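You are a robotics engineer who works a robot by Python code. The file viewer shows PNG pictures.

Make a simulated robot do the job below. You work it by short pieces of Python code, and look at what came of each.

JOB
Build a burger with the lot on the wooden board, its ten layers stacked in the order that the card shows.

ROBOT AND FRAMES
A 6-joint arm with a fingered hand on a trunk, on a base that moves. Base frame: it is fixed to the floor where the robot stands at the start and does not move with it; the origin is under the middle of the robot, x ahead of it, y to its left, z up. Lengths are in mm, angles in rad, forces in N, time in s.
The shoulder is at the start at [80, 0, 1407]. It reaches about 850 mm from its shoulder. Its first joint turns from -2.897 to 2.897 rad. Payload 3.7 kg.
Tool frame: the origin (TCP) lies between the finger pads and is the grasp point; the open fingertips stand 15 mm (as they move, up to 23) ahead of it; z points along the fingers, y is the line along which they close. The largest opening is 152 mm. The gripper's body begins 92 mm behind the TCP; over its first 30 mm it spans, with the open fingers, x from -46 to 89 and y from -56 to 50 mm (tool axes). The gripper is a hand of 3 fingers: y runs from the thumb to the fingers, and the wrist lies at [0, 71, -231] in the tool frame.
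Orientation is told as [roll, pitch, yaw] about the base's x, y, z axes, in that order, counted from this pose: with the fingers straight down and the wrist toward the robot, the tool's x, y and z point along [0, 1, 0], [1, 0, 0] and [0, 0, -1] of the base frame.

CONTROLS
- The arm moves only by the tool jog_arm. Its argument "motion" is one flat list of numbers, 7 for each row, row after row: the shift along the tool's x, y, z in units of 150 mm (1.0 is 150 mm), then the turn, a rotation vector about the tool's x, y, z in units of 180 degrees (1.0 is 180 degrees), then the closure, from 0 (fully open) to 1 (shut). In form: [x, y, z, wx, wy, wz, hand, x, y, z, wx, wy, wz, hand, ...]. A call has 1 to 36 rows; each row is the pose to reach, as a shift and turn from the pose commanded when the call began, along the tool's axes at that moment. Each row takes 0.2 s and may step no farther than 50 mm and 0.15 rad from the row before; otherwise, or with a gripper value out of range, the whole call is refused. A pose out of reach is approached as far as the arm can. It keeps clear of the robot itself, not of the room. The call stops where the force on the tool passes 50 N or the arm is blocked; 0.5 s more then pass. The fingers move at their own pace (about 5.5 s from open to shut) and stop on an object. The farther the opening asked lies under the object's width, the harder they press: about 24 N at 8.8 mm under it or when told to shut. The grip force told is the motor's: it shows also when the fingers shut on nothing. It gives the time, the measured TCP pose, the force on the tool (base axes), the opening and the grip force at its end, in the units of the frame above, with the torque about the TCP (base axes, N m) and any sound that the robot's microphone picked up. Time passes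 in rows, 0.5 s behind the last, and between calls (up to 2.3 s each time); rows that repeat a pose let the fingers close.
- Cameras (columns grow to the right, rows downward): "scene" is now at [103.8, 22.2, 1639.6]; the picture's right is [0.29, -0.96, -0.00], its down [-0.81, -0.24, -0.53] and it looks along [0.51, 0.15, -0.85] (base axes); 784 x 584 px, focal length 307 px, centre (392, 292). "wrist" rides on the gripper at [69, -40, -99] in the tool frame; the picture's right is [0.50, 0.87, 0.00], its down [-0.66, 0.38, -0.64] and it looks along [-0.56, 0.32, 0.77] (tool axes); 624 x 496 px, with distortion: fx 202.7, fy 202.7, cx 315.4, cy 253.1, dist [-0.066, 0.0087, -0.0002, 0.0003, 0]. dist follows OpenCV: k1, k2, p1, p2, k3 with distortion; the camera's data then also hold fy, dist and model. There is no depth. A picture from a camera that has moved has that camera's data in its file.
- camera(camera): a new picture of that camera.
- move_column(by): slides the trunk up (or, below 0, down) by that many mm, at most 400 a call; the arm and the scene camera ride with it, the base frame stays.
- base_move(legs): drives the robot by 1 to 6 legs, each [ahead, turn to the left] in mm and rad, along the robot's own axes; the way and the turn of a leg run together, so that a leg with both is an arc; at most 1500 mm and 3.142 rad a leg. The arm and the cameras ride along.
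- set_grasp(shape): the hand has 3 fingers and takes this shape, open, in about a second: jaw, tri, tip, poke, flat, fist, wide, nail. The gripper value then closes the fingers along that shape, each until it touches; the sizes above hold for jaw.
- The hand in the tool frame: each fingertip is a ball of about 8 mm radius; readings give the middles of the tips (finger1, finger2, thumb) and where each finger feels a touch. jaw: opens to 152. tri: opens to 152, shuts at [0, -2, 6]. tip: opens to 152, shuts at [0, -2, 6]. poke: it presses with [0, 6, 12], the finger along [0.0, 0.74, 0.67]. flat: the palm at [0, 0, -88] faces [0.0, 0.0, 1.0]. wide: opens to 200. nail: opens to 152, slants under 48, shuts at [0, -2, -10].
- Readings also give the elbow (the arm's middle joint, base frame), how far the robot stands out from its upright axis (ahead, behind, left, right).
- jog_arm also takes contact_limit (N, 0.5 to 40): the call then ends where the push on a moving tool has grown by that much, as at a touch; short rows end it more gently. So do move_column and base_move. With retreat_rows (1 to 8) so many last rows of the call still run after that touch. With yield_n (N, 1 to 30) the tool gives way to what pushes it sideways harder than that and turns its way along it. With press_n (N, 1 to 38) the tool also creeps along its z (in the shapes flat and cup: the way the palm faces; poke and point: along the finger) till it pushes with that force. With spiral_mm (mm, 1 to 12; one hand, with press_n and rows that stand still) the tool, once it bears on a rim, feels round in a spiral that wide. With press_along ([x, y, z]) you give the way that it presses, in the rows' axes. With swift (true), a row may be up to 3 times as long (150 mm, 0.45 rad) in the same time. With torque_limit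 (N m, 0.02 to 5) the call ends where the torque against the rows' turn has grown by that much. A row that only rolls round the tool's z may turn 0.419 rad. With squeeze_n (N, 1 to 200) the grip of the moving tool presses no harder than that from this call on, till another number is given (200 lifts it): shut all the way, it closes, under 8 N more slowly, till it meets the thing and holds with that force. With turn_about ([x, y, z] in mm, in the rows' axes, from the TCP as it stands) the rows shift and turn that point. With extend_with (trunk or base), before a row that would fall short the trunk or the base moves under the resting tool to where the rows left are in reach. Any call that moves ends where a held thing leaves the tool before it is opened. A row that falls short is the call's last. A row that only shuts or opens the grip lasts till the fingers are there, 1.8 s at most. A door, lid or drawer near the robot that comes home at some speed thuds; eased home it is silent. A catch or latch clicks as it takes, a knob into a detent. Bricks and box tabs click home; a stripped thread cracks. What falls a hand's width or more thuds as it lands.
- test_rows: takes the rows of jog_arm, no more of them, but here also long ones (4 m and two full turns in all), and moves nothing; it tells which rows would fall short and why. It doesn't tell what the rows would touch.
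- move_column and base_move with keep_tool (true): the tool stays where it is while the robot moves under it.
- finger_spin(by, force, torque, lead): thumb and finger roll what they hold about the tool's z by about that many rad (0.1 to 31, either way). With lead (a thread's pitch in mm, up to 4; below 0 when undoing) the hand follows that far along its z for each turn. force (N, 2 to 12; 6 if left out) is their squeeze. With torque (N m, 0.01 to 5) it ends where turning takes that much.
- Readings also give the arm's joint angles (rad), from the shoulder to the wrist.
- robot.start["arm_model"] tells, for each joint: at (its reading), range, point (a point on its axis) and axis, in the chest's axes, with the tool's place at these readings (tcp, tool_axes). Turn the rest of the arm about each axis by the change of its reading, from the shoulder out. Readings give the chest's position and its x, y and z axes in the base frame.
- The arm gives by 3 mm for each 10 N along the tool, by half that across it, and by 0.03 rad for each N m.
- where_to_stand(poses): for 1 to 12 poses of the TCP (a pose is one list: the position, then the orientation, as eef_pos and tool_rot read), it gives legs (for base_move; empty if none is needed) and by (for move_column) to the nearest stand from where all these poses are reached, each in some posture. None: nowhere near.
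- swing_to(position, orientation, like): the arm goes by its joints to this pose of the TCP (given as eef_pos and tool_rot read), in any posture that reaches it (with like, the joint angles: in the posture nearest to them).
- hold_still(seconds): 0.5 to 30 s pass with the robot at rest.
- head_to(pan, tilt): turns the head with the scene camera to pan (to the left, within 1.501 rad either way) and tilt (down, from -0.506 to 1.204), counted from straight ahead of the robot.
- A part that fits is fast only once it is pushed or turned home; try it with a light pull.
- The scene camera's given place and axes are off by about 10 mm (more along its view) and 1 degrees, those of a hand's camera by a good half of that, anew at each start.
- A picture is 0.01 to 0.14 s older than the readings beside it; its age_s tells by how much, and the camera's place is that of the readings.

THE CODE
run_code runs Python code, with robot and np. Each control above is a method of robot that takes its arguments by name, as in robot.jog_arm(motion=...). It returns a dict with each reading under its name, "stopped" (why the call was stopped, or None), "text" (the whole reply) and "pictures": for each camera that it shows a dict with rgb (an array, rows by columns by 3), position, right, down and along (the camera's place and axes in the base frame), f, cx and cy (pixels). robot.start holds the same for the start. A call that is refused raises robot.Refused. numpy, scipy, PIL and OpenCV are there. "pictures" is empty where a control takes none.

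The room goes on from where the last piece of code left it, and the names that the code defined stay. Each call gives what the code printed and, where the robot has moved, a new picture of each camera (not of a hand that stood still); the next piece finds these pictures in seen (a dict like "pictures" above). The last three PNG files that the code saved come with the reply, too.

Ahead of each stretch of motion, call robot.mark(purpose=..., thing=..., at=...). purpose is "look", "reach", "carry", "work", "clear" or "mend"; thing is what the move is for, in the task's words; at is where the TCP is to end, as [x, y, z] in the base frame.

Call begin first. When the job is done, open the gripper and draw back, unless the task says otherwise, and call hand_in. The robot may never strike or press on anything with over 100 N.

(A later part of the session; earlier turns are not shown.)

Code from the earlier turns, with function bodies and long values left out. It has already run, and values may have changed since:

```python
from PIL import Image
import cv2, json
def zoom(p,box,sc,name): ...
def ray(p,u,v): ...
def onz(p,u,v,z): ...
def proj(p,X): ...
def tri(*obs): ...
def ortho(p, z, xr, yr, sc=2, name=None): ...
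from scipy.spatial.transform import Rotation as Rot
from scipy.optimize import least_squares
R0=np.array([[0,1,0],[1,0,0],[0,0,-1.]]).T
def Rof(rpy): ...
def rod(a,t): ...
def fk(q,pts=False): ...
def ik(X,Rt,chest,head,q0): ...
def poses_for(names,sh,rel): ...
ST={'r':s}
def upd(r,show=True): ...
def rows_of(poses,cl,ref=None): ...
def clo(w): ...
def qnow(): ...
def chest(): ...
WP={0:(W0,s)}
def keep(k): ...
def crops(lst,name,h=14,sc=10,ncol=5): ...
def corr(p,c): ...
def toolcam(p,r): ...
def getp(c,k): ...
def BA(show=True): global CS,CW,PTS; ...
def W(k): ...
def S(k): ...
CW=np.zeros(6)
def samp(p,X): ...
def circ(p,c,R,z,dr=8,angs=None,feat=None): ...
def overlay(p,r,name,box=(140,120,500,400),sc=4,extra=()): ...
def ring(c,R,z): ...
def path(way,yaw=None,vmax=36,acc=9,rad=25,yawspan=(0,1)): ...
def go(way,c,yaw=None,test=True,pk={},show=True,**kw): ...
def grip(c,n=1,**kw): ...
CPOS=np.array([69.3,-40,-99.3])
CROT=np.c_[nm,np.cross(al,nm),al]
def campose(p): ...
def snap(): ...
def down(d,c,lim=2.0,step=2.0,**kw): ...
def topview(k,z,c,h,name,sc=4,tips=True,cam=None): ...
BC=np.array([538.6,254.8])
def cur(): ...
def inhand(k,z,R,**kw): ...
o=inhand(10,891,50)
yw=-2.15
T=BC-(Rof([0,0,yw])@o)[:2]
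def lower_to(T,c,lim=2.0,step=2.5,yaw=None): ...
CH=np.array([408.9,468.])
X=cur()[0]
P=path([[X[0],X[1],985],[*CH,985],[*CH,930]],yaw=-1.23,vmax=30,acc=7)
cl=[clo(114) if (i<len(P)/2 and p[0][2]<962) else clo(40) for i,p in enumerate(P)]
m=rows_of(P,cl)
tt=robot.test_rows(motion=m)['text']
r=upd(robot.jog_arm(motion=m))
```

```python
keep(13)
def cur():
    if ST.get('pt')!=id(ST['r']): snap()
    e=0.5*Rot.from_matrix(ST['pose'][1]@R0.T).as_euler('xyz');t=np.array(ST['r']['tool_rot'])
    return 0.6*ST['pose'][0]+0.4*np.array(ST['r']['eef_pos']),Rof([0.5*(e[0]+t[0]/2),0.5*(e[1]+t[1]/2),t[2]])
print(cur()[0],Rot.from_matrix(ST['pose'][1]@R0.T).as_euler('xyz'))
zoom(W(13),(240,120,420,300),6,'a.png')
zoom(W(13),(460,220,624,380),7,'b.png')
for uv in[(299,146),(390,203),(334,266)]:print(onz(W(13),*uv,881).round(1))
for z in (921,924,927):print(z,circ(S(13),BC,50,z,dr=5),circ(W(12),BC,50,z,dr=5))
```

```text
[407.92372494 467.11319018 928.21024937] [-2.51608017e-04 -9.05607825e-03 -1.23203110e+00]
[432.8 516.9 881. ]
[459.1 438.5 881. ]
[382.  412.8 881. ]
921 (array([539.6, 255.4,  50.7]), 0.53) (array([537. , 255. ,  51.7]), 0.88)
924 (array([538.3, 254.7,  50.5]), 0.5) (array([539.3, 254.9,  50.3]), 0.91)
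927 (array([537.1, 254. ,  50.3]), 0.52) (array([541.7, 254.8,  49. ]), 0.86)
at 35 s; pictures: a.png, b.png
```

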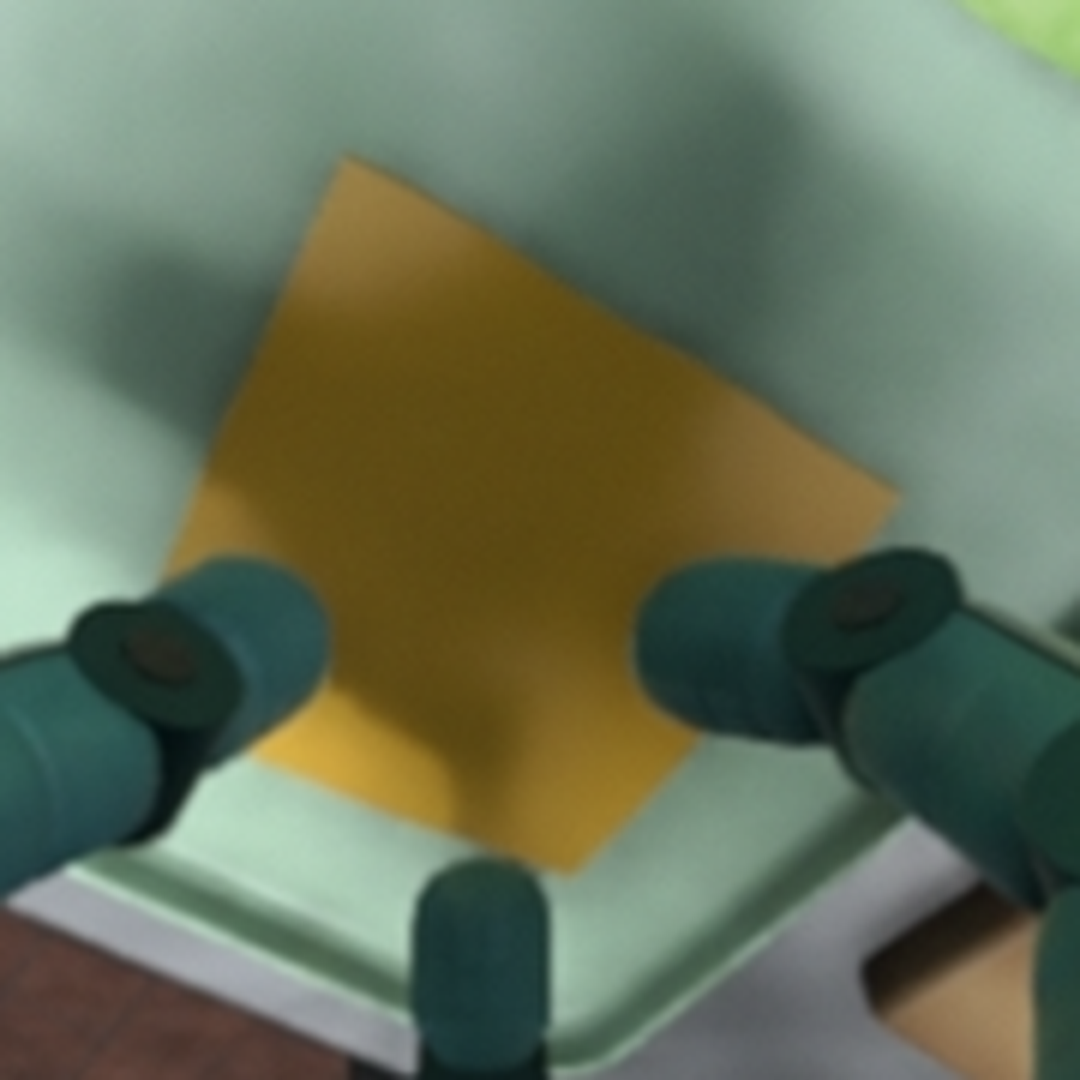

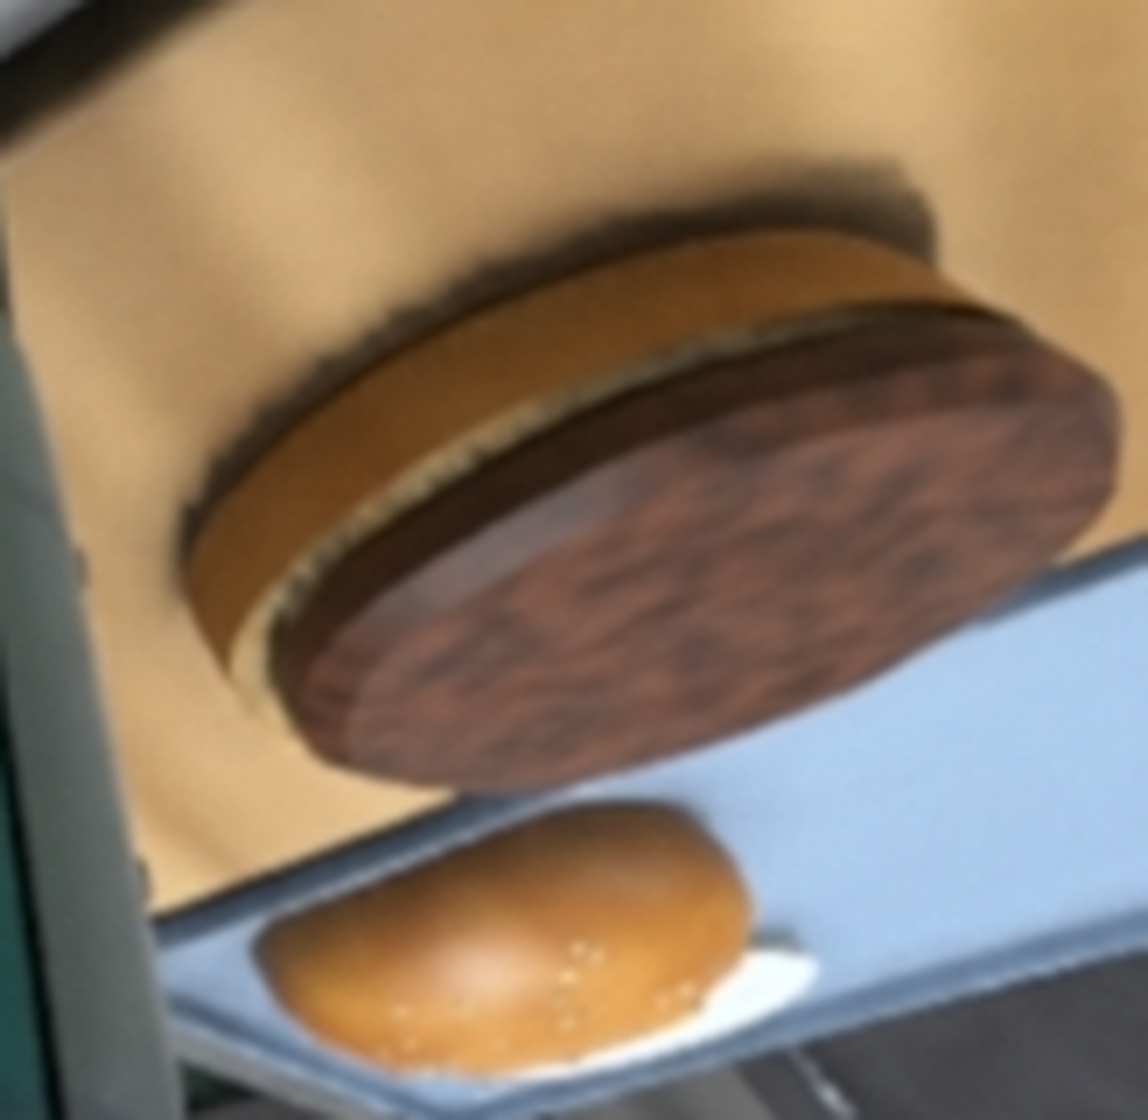

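```python
X=cur()[0]
ref=(X,Rof([0,-0.008,-1.233]))
P=[(np.array([X[0],X[1]-1,z]),Rof([0,0,-1.233])) for z in(923.5,918.5,913.5,909.5,907,905,903,901,899)]
r=upd(robot.jog_arm(motion=rows_of(P,clo(40),ref),contact_limit=2.0));print(cur()[0])
WP[14]=(snap(),ST['r'])
if r['stopped']:
    r=upd(robot.jog_arm(motion=[0,0,0,0,0,0,clo(40)]*2+[0,0,0,0,0,0,1.0],press_n=3,squeeze_n=5));print(cur()[0])
```

```text
{'t': 37.2, 'stopped': "stopped in row 9: the force on the tool changed by as much as was asked; the commanded pose now lies on the row's line, as far along as the tool got", 'eef_pos': [409.3, 467.8, 901.6], 'tool_rot': [-0.001, 0.001, -1.234], 'ft_force': [-0.3, 0.2, 0.4], 'torque': [-0.04, 0.0, 0.04], 'width': 39.4, 'grip_force': 0.0, 'fingertips': [[24.4, 13.8, 5.9], [-24.0, 14.2, 6.1], [-0.4, -29.1, 5.3]], 'joint angles': [-0.663, 0.274, 0.0, 1.6, 0.513, -1.395, 2.328], 'chest position': [170.9, 33.2, 1405.9]}
   ["joints allow a turn about the tool's z of: [0.524, -1.222]", "stopped in row 9: the force on the tool changed by as much as was asked; the commanded pose now lies on the row's line, as far along as the tool got"]
[409.65240181 466.76155849 901.80471549]
{'t': 40.3, 'stopped': None, 'eef_pos': [410.7, 467.4, 903.3], 'tool_rot': [0.001, -0.001, -1.234], 'ft_force': [2.3, -0.3, 3.3], 'torque': [0.03, -0.06, 0.02], 'width': 0.2, 'grip_force': 5.2, 'fingertips': [[8.9, 4.3, 7.8], [-13.6, 8.5, 4.1], [-0.2, -3.0, 7.3]], 'joint angles': [-0.663, 0.272, 0.0, 1.607, 0.51, -1.398, 2.33], 'chest position': [171.1, 33.1, 1405.9]}
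   ['mean force: [1.18, -0.61, 3.61]', "joints allow a turn about the tool's z of: [0.524, -1.222]"]
[410.34047373 466.38756126 903.92932011]
at 40 s; pictures: scene, wrist
```

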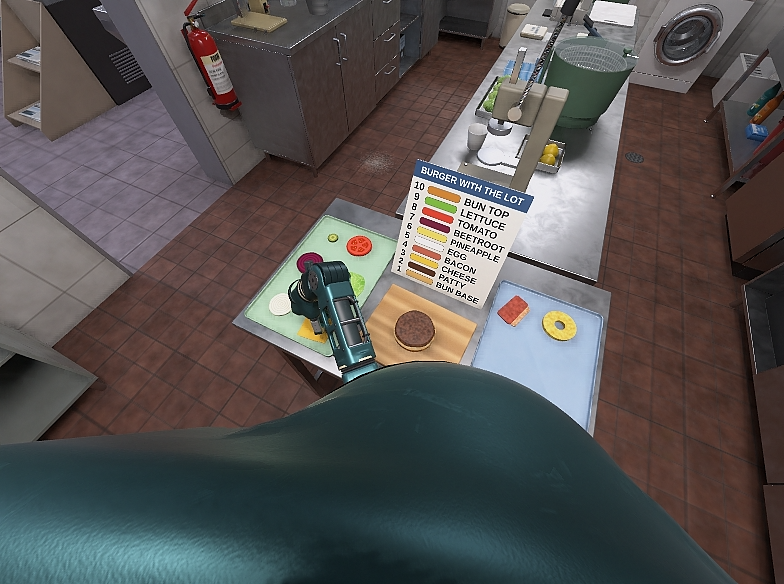

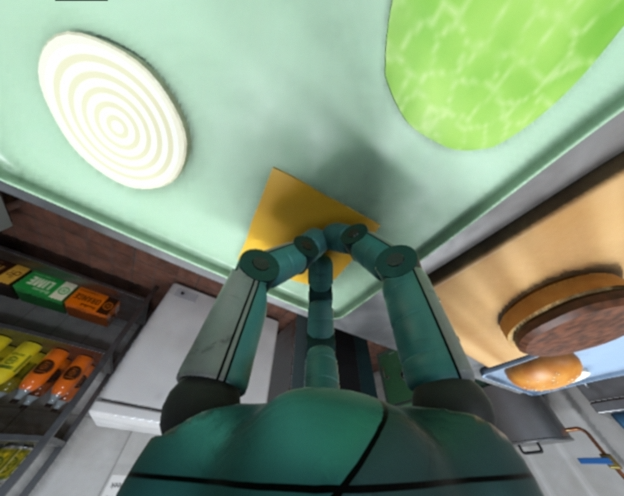

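```python
keep(15)
def multi(ks,box,sc,name,ncol=2):
    ims=[np.array(Image.fromarray(WP[k][0]['rgb']).crop(box).resize(((box[2]-box[0])*sc,(box[3]-box[1])*sc),Image.BICUBIC)) for k in ks]
    while len(ims)%ncol: ims.append(np.zeros_like(ims[0]))
    Image.fromarray(np.vstack([np.hstack(ims[i:i+ncol]) for i in range(0,len(ims),ncol)])).save(name)
multi([14,15],(230,145,410,310),5,'a.png')
Image.fromarray(np.hstack([topview(k,881,CH,75,None,sc=5) for k in(14,15)])).save('b.png')
print(ST['r']['text'])
```

```text
t: 40.3
eef_pos: [410.7, 467.4, 903.3]
tool_rot: [0.001, -0.001, -1.234]
ft_force: [2.3, -0.3, 3.3]
mean force: [1.18, -0.61, 3.61]
torque: [0.03, -0.06, 0.02]
width: 0.2
grip_force: 5.2
shape: jaw
fingertips: [[8.9, 4.3, 7.8], [-13.6, 8.5, 4.1], [-0.2, -3.0, 7.3]]
joint angles: [-0.663, 0.272, 0.0, 1.607, 0.51, -1.398, 2.33]
elbow: [305.4, 177.3, 1085.6]
joints allow a turn about the tool's z of: [0.524, -1.222]
trunk travel left (down, up): [-767.0, 73.0]
robot x, y, heading: [171.9, 36.3, 0.399]
stands out: [486.0, 268.0, 363.0, 304.0]
chest position: [171.1, 33.1, 1405.9]
chest axes: [[0.9221, 0.387, 0.0], [-0.387, 0.9221, 0.0002], [0.0001, -0.0002, 1.0]]
head pan, tilt: [0.293, 1.011]
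at 40 s; pictures: a.png, b.png
```

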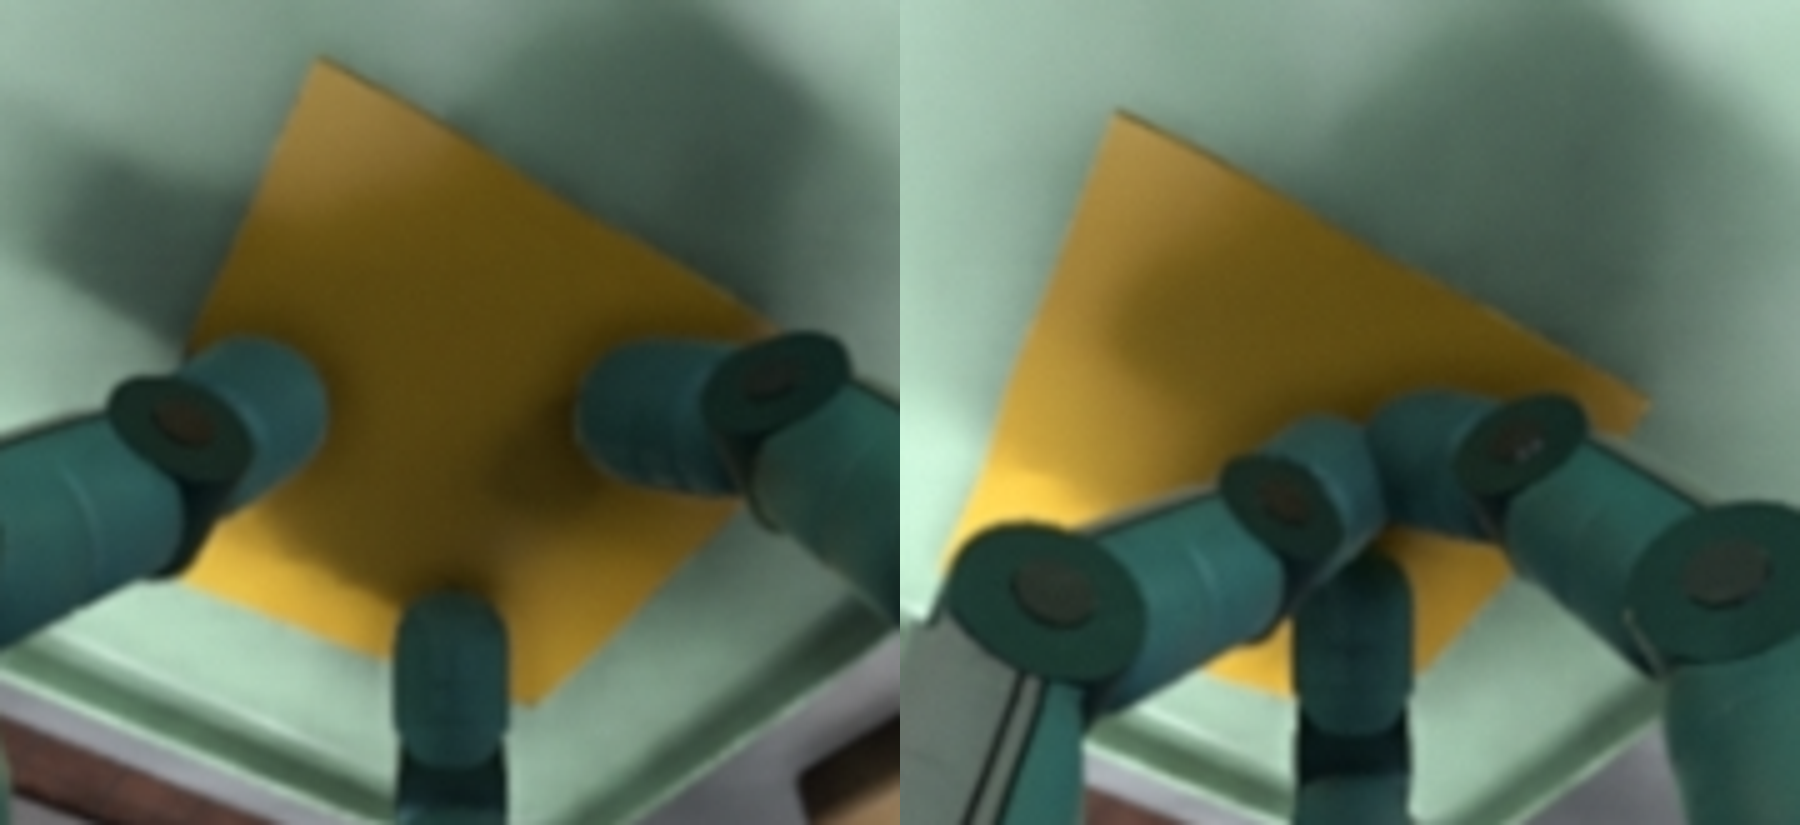

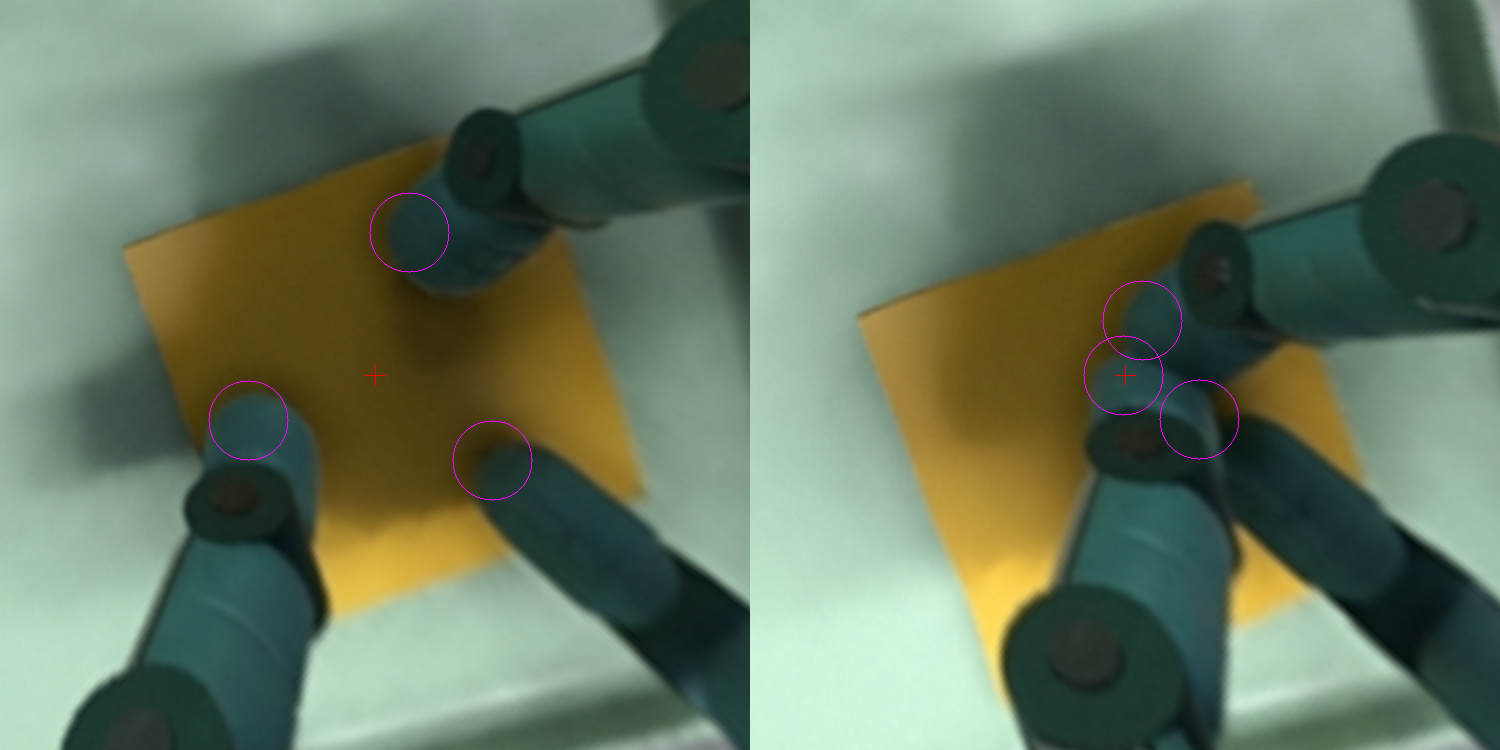

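```python
TC0=dict(WP[0][0]);TC0['position']=CPOS;TC0['right'],TC0['down'],TC0['along']=CROT.T;TC0=corr(TC0,CW)
def fplane(k,ang,r0,sc=6):
    p=dict(TC0);rs=np.arange(r0-30,r0+35,1/sc);zs=np.arange(-25,40,1/sc)
    Z,Rr=np.meshgrid(zs,rs,indexing='ij');X=np.c_[Rr.ravel()*np.cos(ang),Rr.ravel()*np.sin(ang),Z.ravel()]
    uv=(proj(p,X)-0.5).astype(np.float32)
    im=cv2.remap(np.ascontiguousarray(WP[k][0]['rgb']),uv[:,0].reshape(Z.shape),uv[:,1].reshape(Z.shape),cv2.INTER_CUBIC)
    im=(255*(im/255.)**0.7).astype(np.uint8)
    for z in(0,10,20,30):cv2.line(im,(0,(z+25)*sc),(65*sc,(z+25)*sc),(255,0,255),1)
    cv2.line(im,(30*sc,0),(30*sc,65*sc),(255,0,255),1)
    return im
ks=[(0,84),(9,65),(11,56),(13,28)]
Image.fromarray(np.vstack([np.hstack([fplane(k,a,r0) for k,r0 in ks]) for a in(-np.pi/2,np.pi/6)])).save('a.png')
```

```text
at 40 s; pictures: a.png
```

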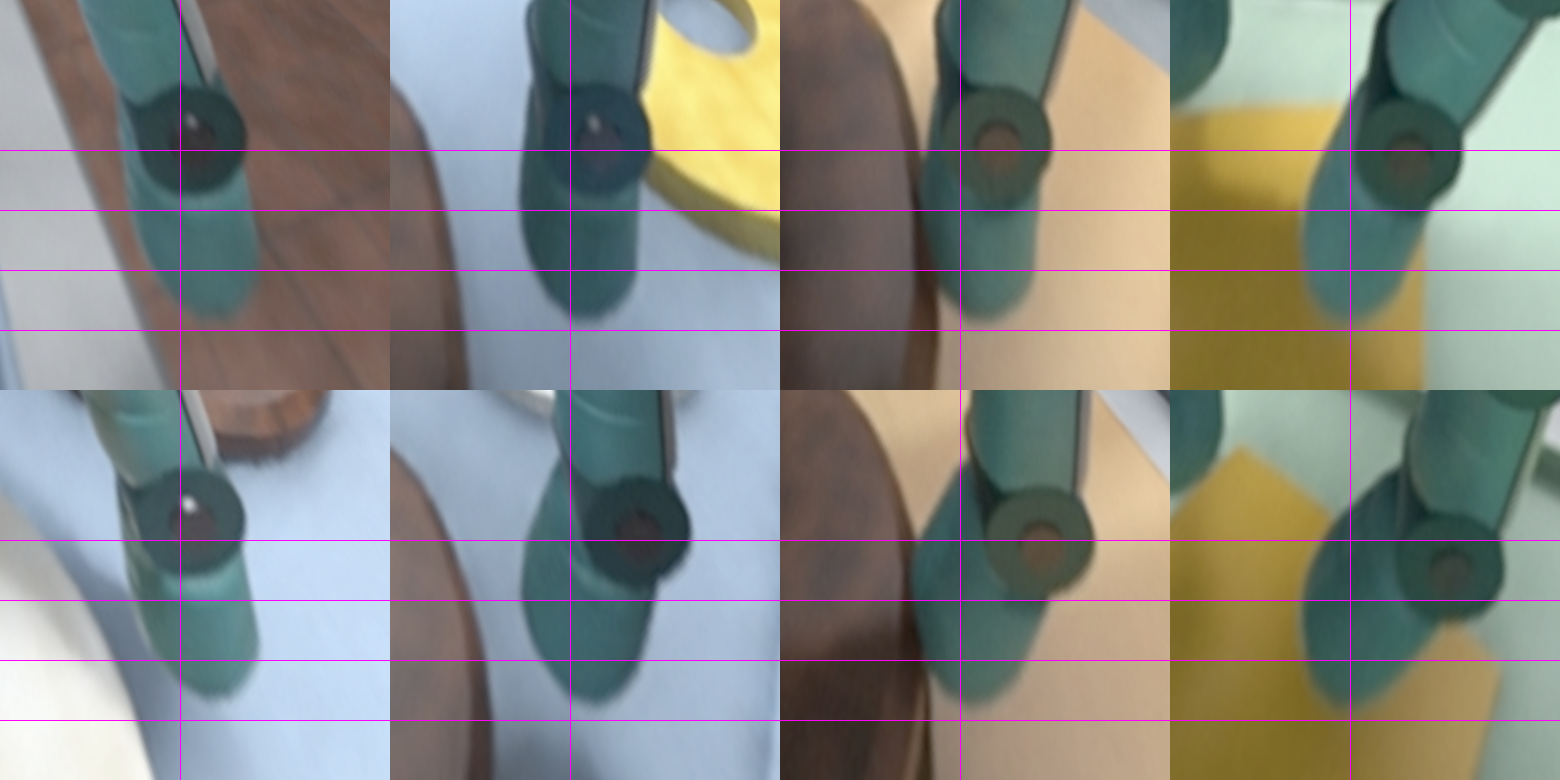

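```python
CH=np.array([396.,469.])
robot.mark(purpose='mend',thing='cheese',at=[396,469,902])
X,Rc=cur()
Rt=Rof([0,0,-1.233])@Rot.from_rotvec([-0.03,0,0]).as_matrix()
print('thumb dz',(Rt@np.array([0,-32,0]))[2])
P=[(X+[0,0,5],Rc),(np.r_[X[:2]*.8+CH*.2,912],Rt),(np.r_[X[:2]*.55+CH*.45,913],Rt),(np.r_[X[:2]*.3+CH*.7,913],Rt),(np.r_[X[:2]*.1+CH*.9,912],Rt),(np.r_[CH,910],Rt),(np.r_[CH,908],Rt),(np.r_[CH,906],Rt),(np.r_[CH,904.5],Rt)]
r=upd(robot.jog_arm(motion=rows_of(P,[1.0]+[clo(48)]*8)))
WP[16]=(snap(),ST['r'])
r=upd(robot.jog_arm(motion=[0,0,0,0,0,0,clo(48)]*5,press_n=8,squeeze_n=15))
WP[17]=(snap(),ST['r'])
r=upd(robot.jog_arm(motion=[0,0,0,0,0,0,clo(26)],press_n=8))
WP[18]=(snap(),ST['r'])
multi([16,17,18],(230,145,410,310),4,'a.png')
```

```text
thumb dz -0.959856006479861
{'t': 42.4, 'stopped': None, 'eef_pos': [396.0, 470.3, 901.9], 'tool_rot': [-0.002, -0.026, -1.233], 'ft_force': [0.3, 0.0, 0.6], 'torque': [0.0, 0.0, -0.01], 'width': 49.7, 'grip_force': 0.1, 'fingertips': [[28.5, 15.4, 5.7], [-27.6, 15.6, 6.3], [0.4, -31.7, 5.7]], 'joint angles': [-0.709, 0.271, 0.0, 1.614, 0.473, -1.401, 2.375], 'chest position': [171.1, 33.5, 1405.9]}
   ["joints allow a turn about the tool's z of: [0.524, -1.222]"]
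{'t': 43.8, 'stopped': None, 'eef_pos': [395.5, 471.4, 900.3], 'tool_rot': [-0.002, -0.015, -1.232], 'ft_force': [-1.0, -0.8, 8.8], 'torque': [0.04, 0.01, -0.01], 'width': 47.9, 'grip_force': 0.1, 'fingertips': [[28.5, 15.4, 5.7], [-27.6, 15.6, 6.3], [0.0, -30.7, 5.4]], 'joint angles': [-0.707, 0.271, 0.0, 1.606, 0.482, -1.388, 2.368], 'chest position': [170.2, 32.3, 1406.5]}
   ['mean force: [-0.34, -0.78, 6.55]', "joints allow a turn about the tool's z of: [0.524, -1.222]"]
{'t': 45.0, 'stopped': 'stopped in row 1: the held thing left the tool; the commanded pose is now the measured one', 'eef_pos': [395.9, 472.7, 899.3], 'tool_rot': [-0.002, -0.016, -1.232], 'ft_force': [0.3, 0.5, 0.3], 'torque': [-0.05, 0.02, -0.02], 'width': 27.8, 'grip_force': 15.3, 'fingertips': [[12.5, 9.0, 3.4], [-14.7, 8.1, 4.4], [0.1, -19.1, 4.4]], 'joint angles': [-0.709, 0.271, 0.0, 1.602, 0.48, -1.386, 2.368], 'chest position': [171.5, 33.9, 1408.1]}
   ["joints allow a turn about the tool's z of: [0.524, -1.222]", 'stopped in row 1: the held thing left the tool; the commanded pose is now the measured one']
at 45 s; pictures: scene, wrist, a.png
```

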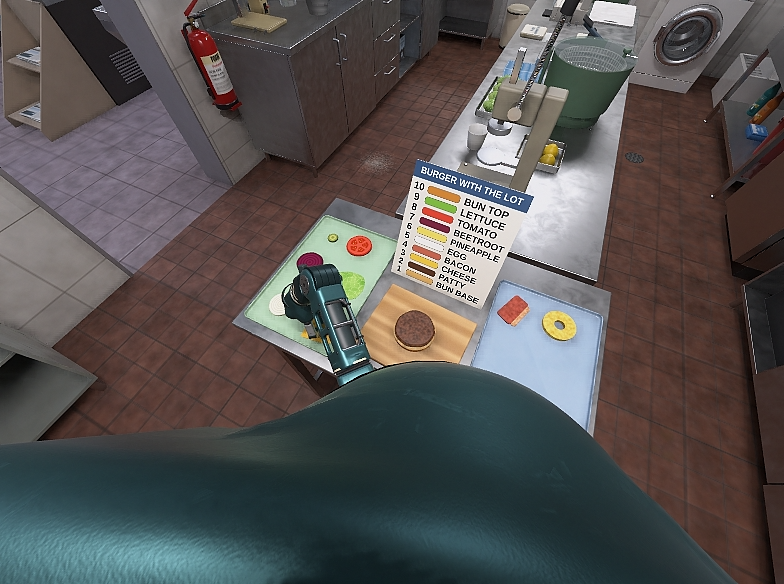

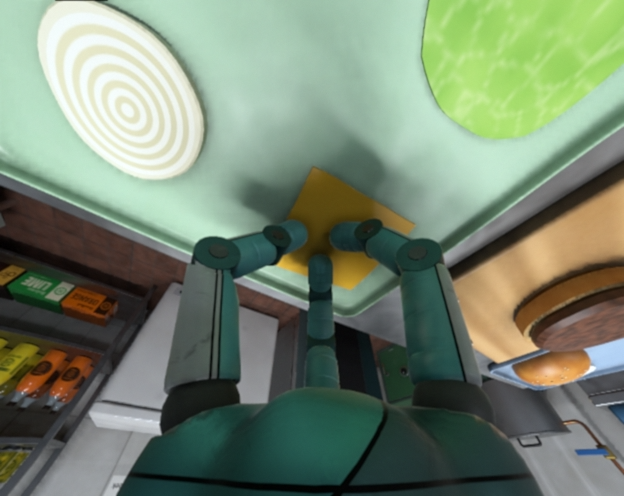

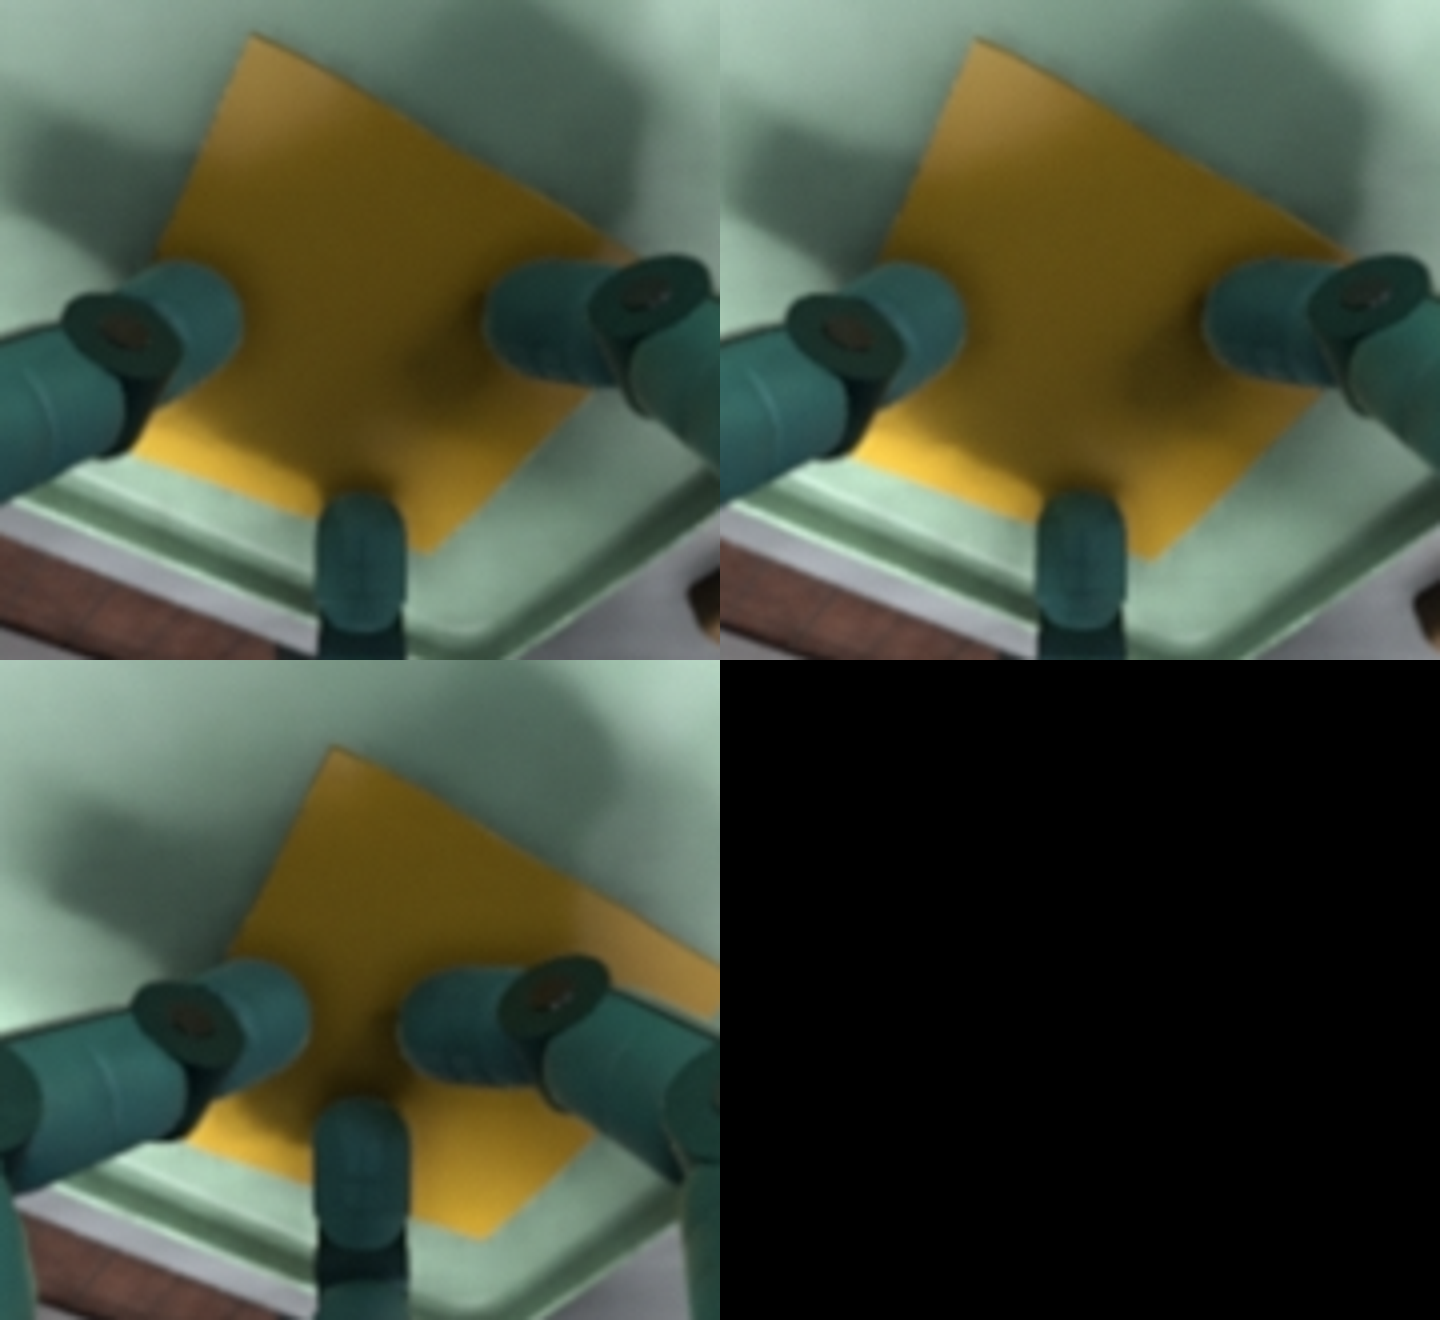

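```python
def cheese_fit(k,z,c0,a0):
    p=W(k);c=np.array(c0,float);a=a0
    for it in range(3):
        pts=[];ids=[]
        for j in range(4):
            n=np.array([np.cos(a+j*np.pi/2),np.sin(a+j*np.pi/2)]);t=np.array([-n[1],n[0]])
            for s_ in np.arange(-34,35,3):
                rr=np.arange(28,54,0.25);X=np.c_[c+rr[:,None]*n+s_*t,np.full(len(rr),z)]
                v=samp(p,X);f=(v[:,0]-v[:,2])/(v.sum(1)+1)
                if np.isnan(f).any() or f[:8].min()<0.25 or v[-8:,0].min()<0.75*v[-8:,1].max():continue
                i=np.argmax(f<0.15)
                if v[min(i+8,len(rr)-1),0]<0.75*v[min(i+8,len(rr)-1),1]:continue
                pts.append(X[i,:2]);ids.append(j)
        pts=np.array(pts);ids=np.array(ids)
        o=least_squares(lambda x:np.r_[((pts-x[:2])*np.c_[np.cos(x[2]+ids*np.pi/2),np.sin(x[2]+ids*np.pi/2)]).sum(1)-x[3],0.3*(x[3]-40.5)],np.r_[c,a,40.5],loss='cauchy')
        c,a=o.x[:2],o.x[2]
    return o.x.round(2),np.bincount(ids)
print(onz(W(18),313,166,881),onz(W(18),351,290,881),onz(W(18),415,226,881))
for k,c in((16,(396,469)),(17,(396,469)),(18,(398,457))):print(cheese_fit(k,881,c,0.34),campose(WP[k][0])[0].round(1))
topview(18,881,CH,90,'a.png',sc=5);
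```

```text
[424.50703284 511.01595305 881.        ] [377.43798583 404.61833536 881.        ] [452.09069536 432.73227571 881.        ]
(array([3.9586e+02, 4.6765e+02, 3.4000e-01, 4.2050e+01]), array([14, 10, 14, 13])) [395.2 468.3 902.6]
(array([3.9404e+02, 4.6780e+02, 3.4000e-01, 4.2130e+01]), array([15,  9, 14, 14])) [393.3 469.1 901.3]
(array([3.9986e+02, 4.5660e+02, 3.5000e-01, 4.2250e+01]), array([13,  8,  7, 11])) [394.8 470.  900.3]
at 45 s; pictures: a.png
```

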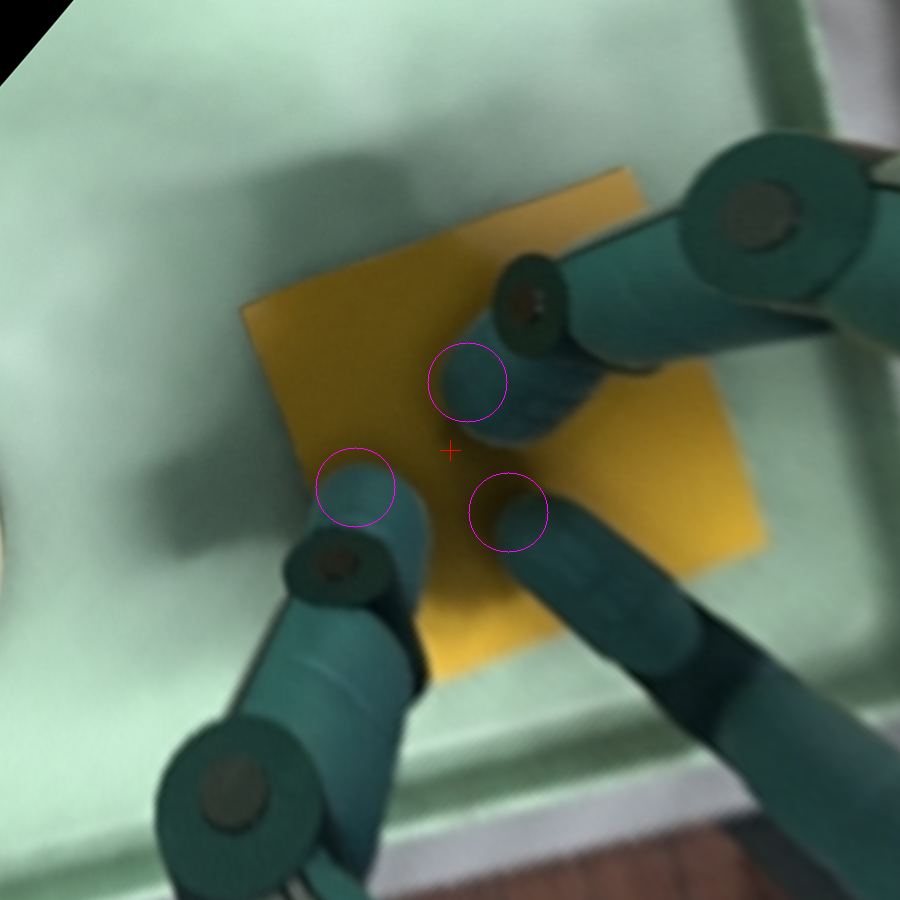

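```python
CH=np.array([400.3,457.6])
robot.mark(purpose='mend',thing='cheese',at=[400,457,900])
X,_=cur();Rc=Rof([-0.002,-0.016,-1.232])
Rt=Rof([0,0,-1.225])@Rot.from_rotvec([-0.022,0,0]).as_matrix()
P=[(X+[0,0,6],Rc),(np.r_[X[:2]*.75+CH*.25,910],Rt),(np.r_[X[:2]*.4+CH*.6,911],Rt),(np.r_[X[:2]*.1+CH*.9,911],Rt),(np.r_[CH,910],Rt),(np.r_[CH,908],Rt),(np.r_[CH,905],Rt),(np.r_[CH,902],Rt),(np.r_[CH,899],Rt),(np.r_[CH,896.5],Rt)]
r=upd(robot.jog_arm(motion=rows_of(P,[clo(26)]+[clo(50)]*9,(X,Rc)),squeeze_n=12))
WP[19]=(snap(),ST['r'])
m=[]
for i in range(1,7): m+=[0,0,min(2,0.7*i)/150,0,0,0,clo(50-3.3*i)]
r=upd(robot.jog_arm(motion=m))
WP[20]=(snap(),ST['r'])
multi([19,20],(230,145,420,310),4,'a.png')
```

```text
{'t': 47.2, 'stopped': None, 'eef_pos': [400.1, 458.3, 900.8], 'tool_rot': [0.006, -0.017, -1.222], 'ft_force': [0.4, 0.2, 10.2], 'torque': [0.11, 0.09, 0.03], 'width': 49.2, 'grip_force': 0.1, 'fingertips': [[28.9, 17.4, 5.7], [-27.9, 16.0, 6.4], [0.3, -32.2, 5.9]], 'joint angles': [-0.682, 0.244, 0.0, 1.644, 0.492, -1.412, 2.34], 'chest position': [169.7, 32.1, 1407.4]}
   ["joints allow a turn about the tool's z of: [0.524, -1.047]"]
{'t': 50.0, 'stopped': 'stopped in row 6: the held thing left the tool; the commanded pose is now the measured one', 'eef_pos': [401.2, 458.7, 903.3], 'tool_rot': [0.009, -0.012, -1.222], 'ft_force': [1.4, -3.3, 6.6], 'torque': [0.12, 0.02, -0.02], 'width': 29.5, 'grip_force': 0.0, 'fingertips': [[20.0, 12.1, 7.1], [-22.2, 13.0, 7.4], [0.4, -24.8, 7.3]], 'joint angles': [-0.679, 0.241, 0.0, 1.651, 0.494, -1.41, 2.339], 'chest position': [171.5, 32.4, 1406.8]}
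   ['mean force: [-0.41, 0.51, 7.64]', "joints allow a turn about the tool's z of: [0.524, -1.047]", 'stopped in row 6: the held thing left the tool; the commanded pose is now the measured one']
at 50 s; pictures: scene, wrist, a.png
```

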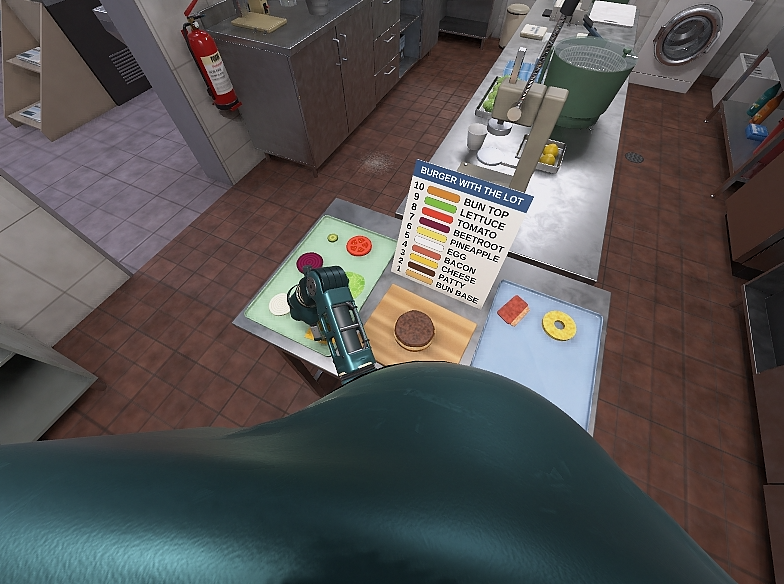

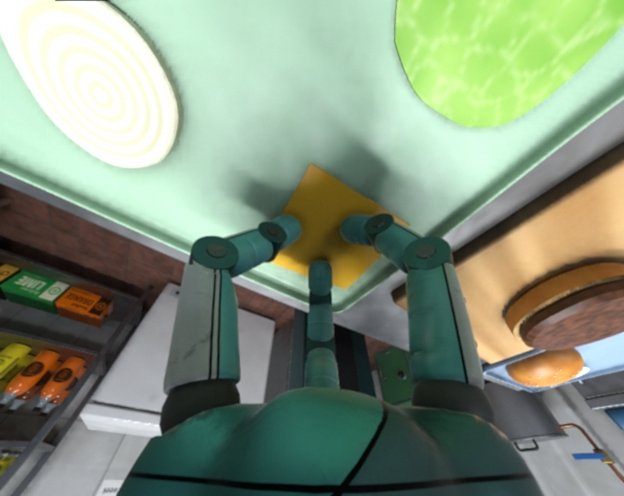

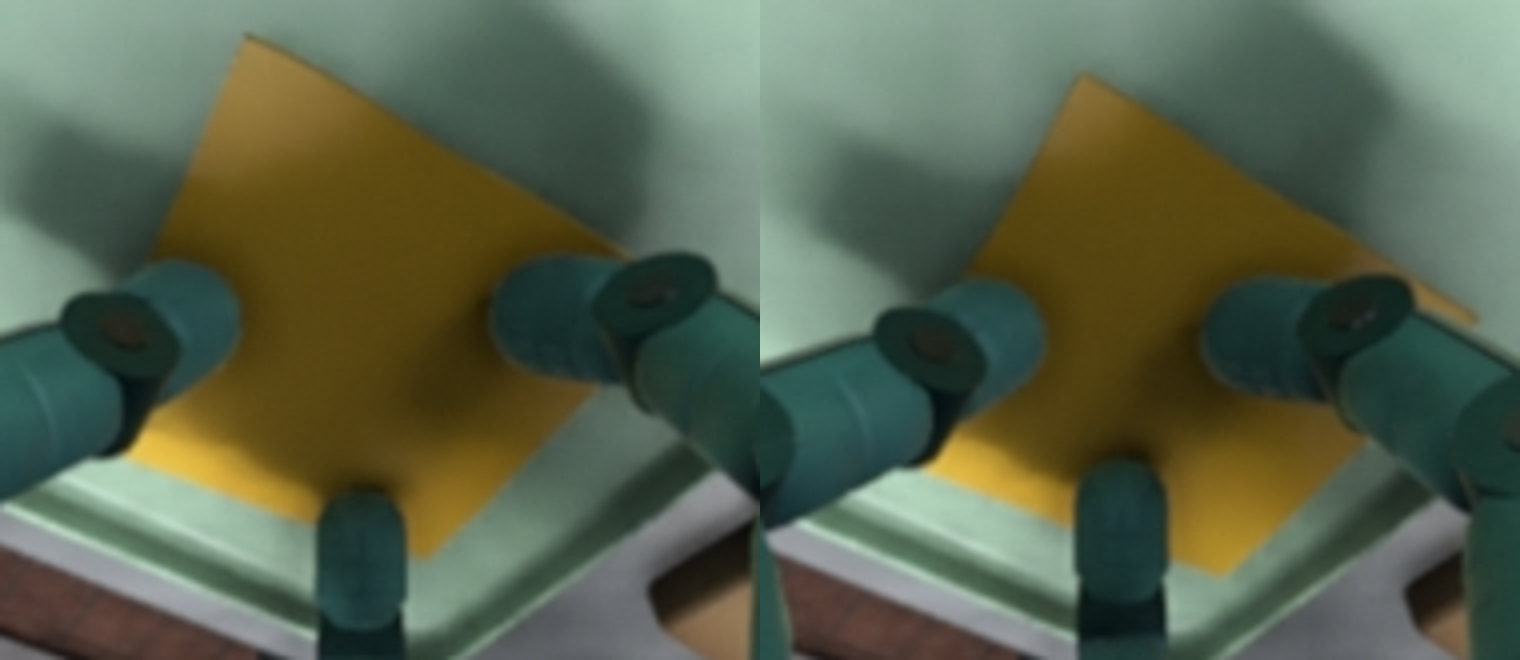

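```python
for k,c in((19,(400,457)),(20,(404,449))):print(cheese_fit(k,881,c,0.33),campose(WP[k][0])[0].round(1))
Image.fromarray(np.hstack([topview(k,881,CH,100,None,sc=4) for k in(19,20)])).save('a.png')
print(circ(W(20),(381,598),36,884))
```

```text
(array([3.9993e+02, 4.5756e+02, 3.5000e-01, 4.1960e+01]), array([12,  9, 14, 14])) [399.7 457.5 901.2]
(array([4.0283e+02, 4.4706e+02, 3.0000e-01, 4.2540e+01]), array([8, 9, 9])) [401.1 457.6 903.6]
(array([375.5, 595.3,  36.2]), 0.25)
at 50 s; pictures: a.png
```

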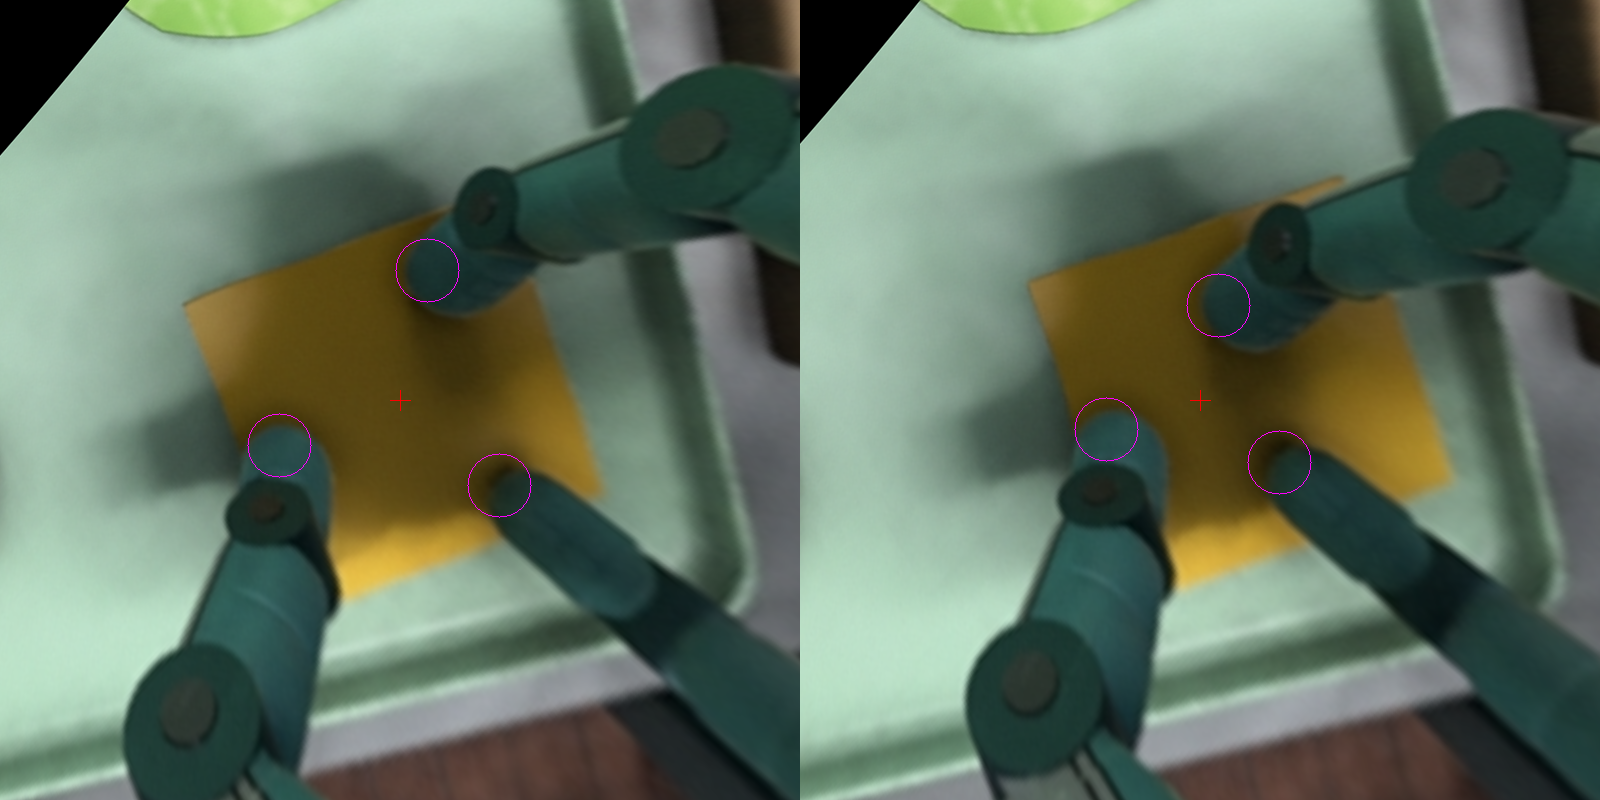

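```python
CH=np.array([402.9,447.2]);yw=-1.26;yv=np.array([np.cos(yw),np.sin(yw)]);T=CH-26*yv
robot.mark(purpose='mend',thing='cheese',at=[T[0],T[1],900])
X,_=cur();Rc=Rof([0.007,-0.014,-1.222])
Rt=Rof([0,0,yw])
P=[(X+[0,0,6],Rc)]+[(np.r_[X[:2]*(1-f)+T*f,z],Rt) for f,z in((.15,912),(.3,913),(.45,913),(.6,913),(.72,913),(.84,912),(.94,911),(1,910),(1,908.5),(1,907),(1,905.5))]
r=upd(robot.jog_arm(motion=rows_of(P,[clo(30)]+[clo(100)]*11,(X,Rc)),squeeze_n=4))
WP[21]=(snap(),ST['r']);print(cheese_fit(21,881,CH,0.31),campose(WP[21][0])[0].round(1))
topview(21,881,T,100,'a.png',sc=4);
```

```text
{'t': 52.7, 'stopped': None, 'eef_pos': [394.5, 473.6, 900.1], 'tool_rot': [-0.001, -0.006, -1.261], 'ft_force': [0.1, 0.7, -0.2], 'torque': [-0.02, -0.02, 0.01], 'width': 100.1, 'grip_force': 0.0, 'fingertips': [[50.1, 29.2, 5.9], [-50.1, 28.6, 7.7], [-0.5, -58.3, 6.1]], 'joint angles': [-0.71, 0.265, 0.0, 1.611, 0.471, -1.367, 2.396], 'chest position': [169.4, 34.3, 1407.4]}
   ["joints allow a turn about the tool's z of: [0.524, -1.222]"]
(array([4.0119e+02, 4.5322e+02, 3.7000e-01, 4.2550e+01]), array([11, 23, 18, 23])) [394.8 472.5 903. ]
at 53 s; pictures: scene, wrist, a.png
```

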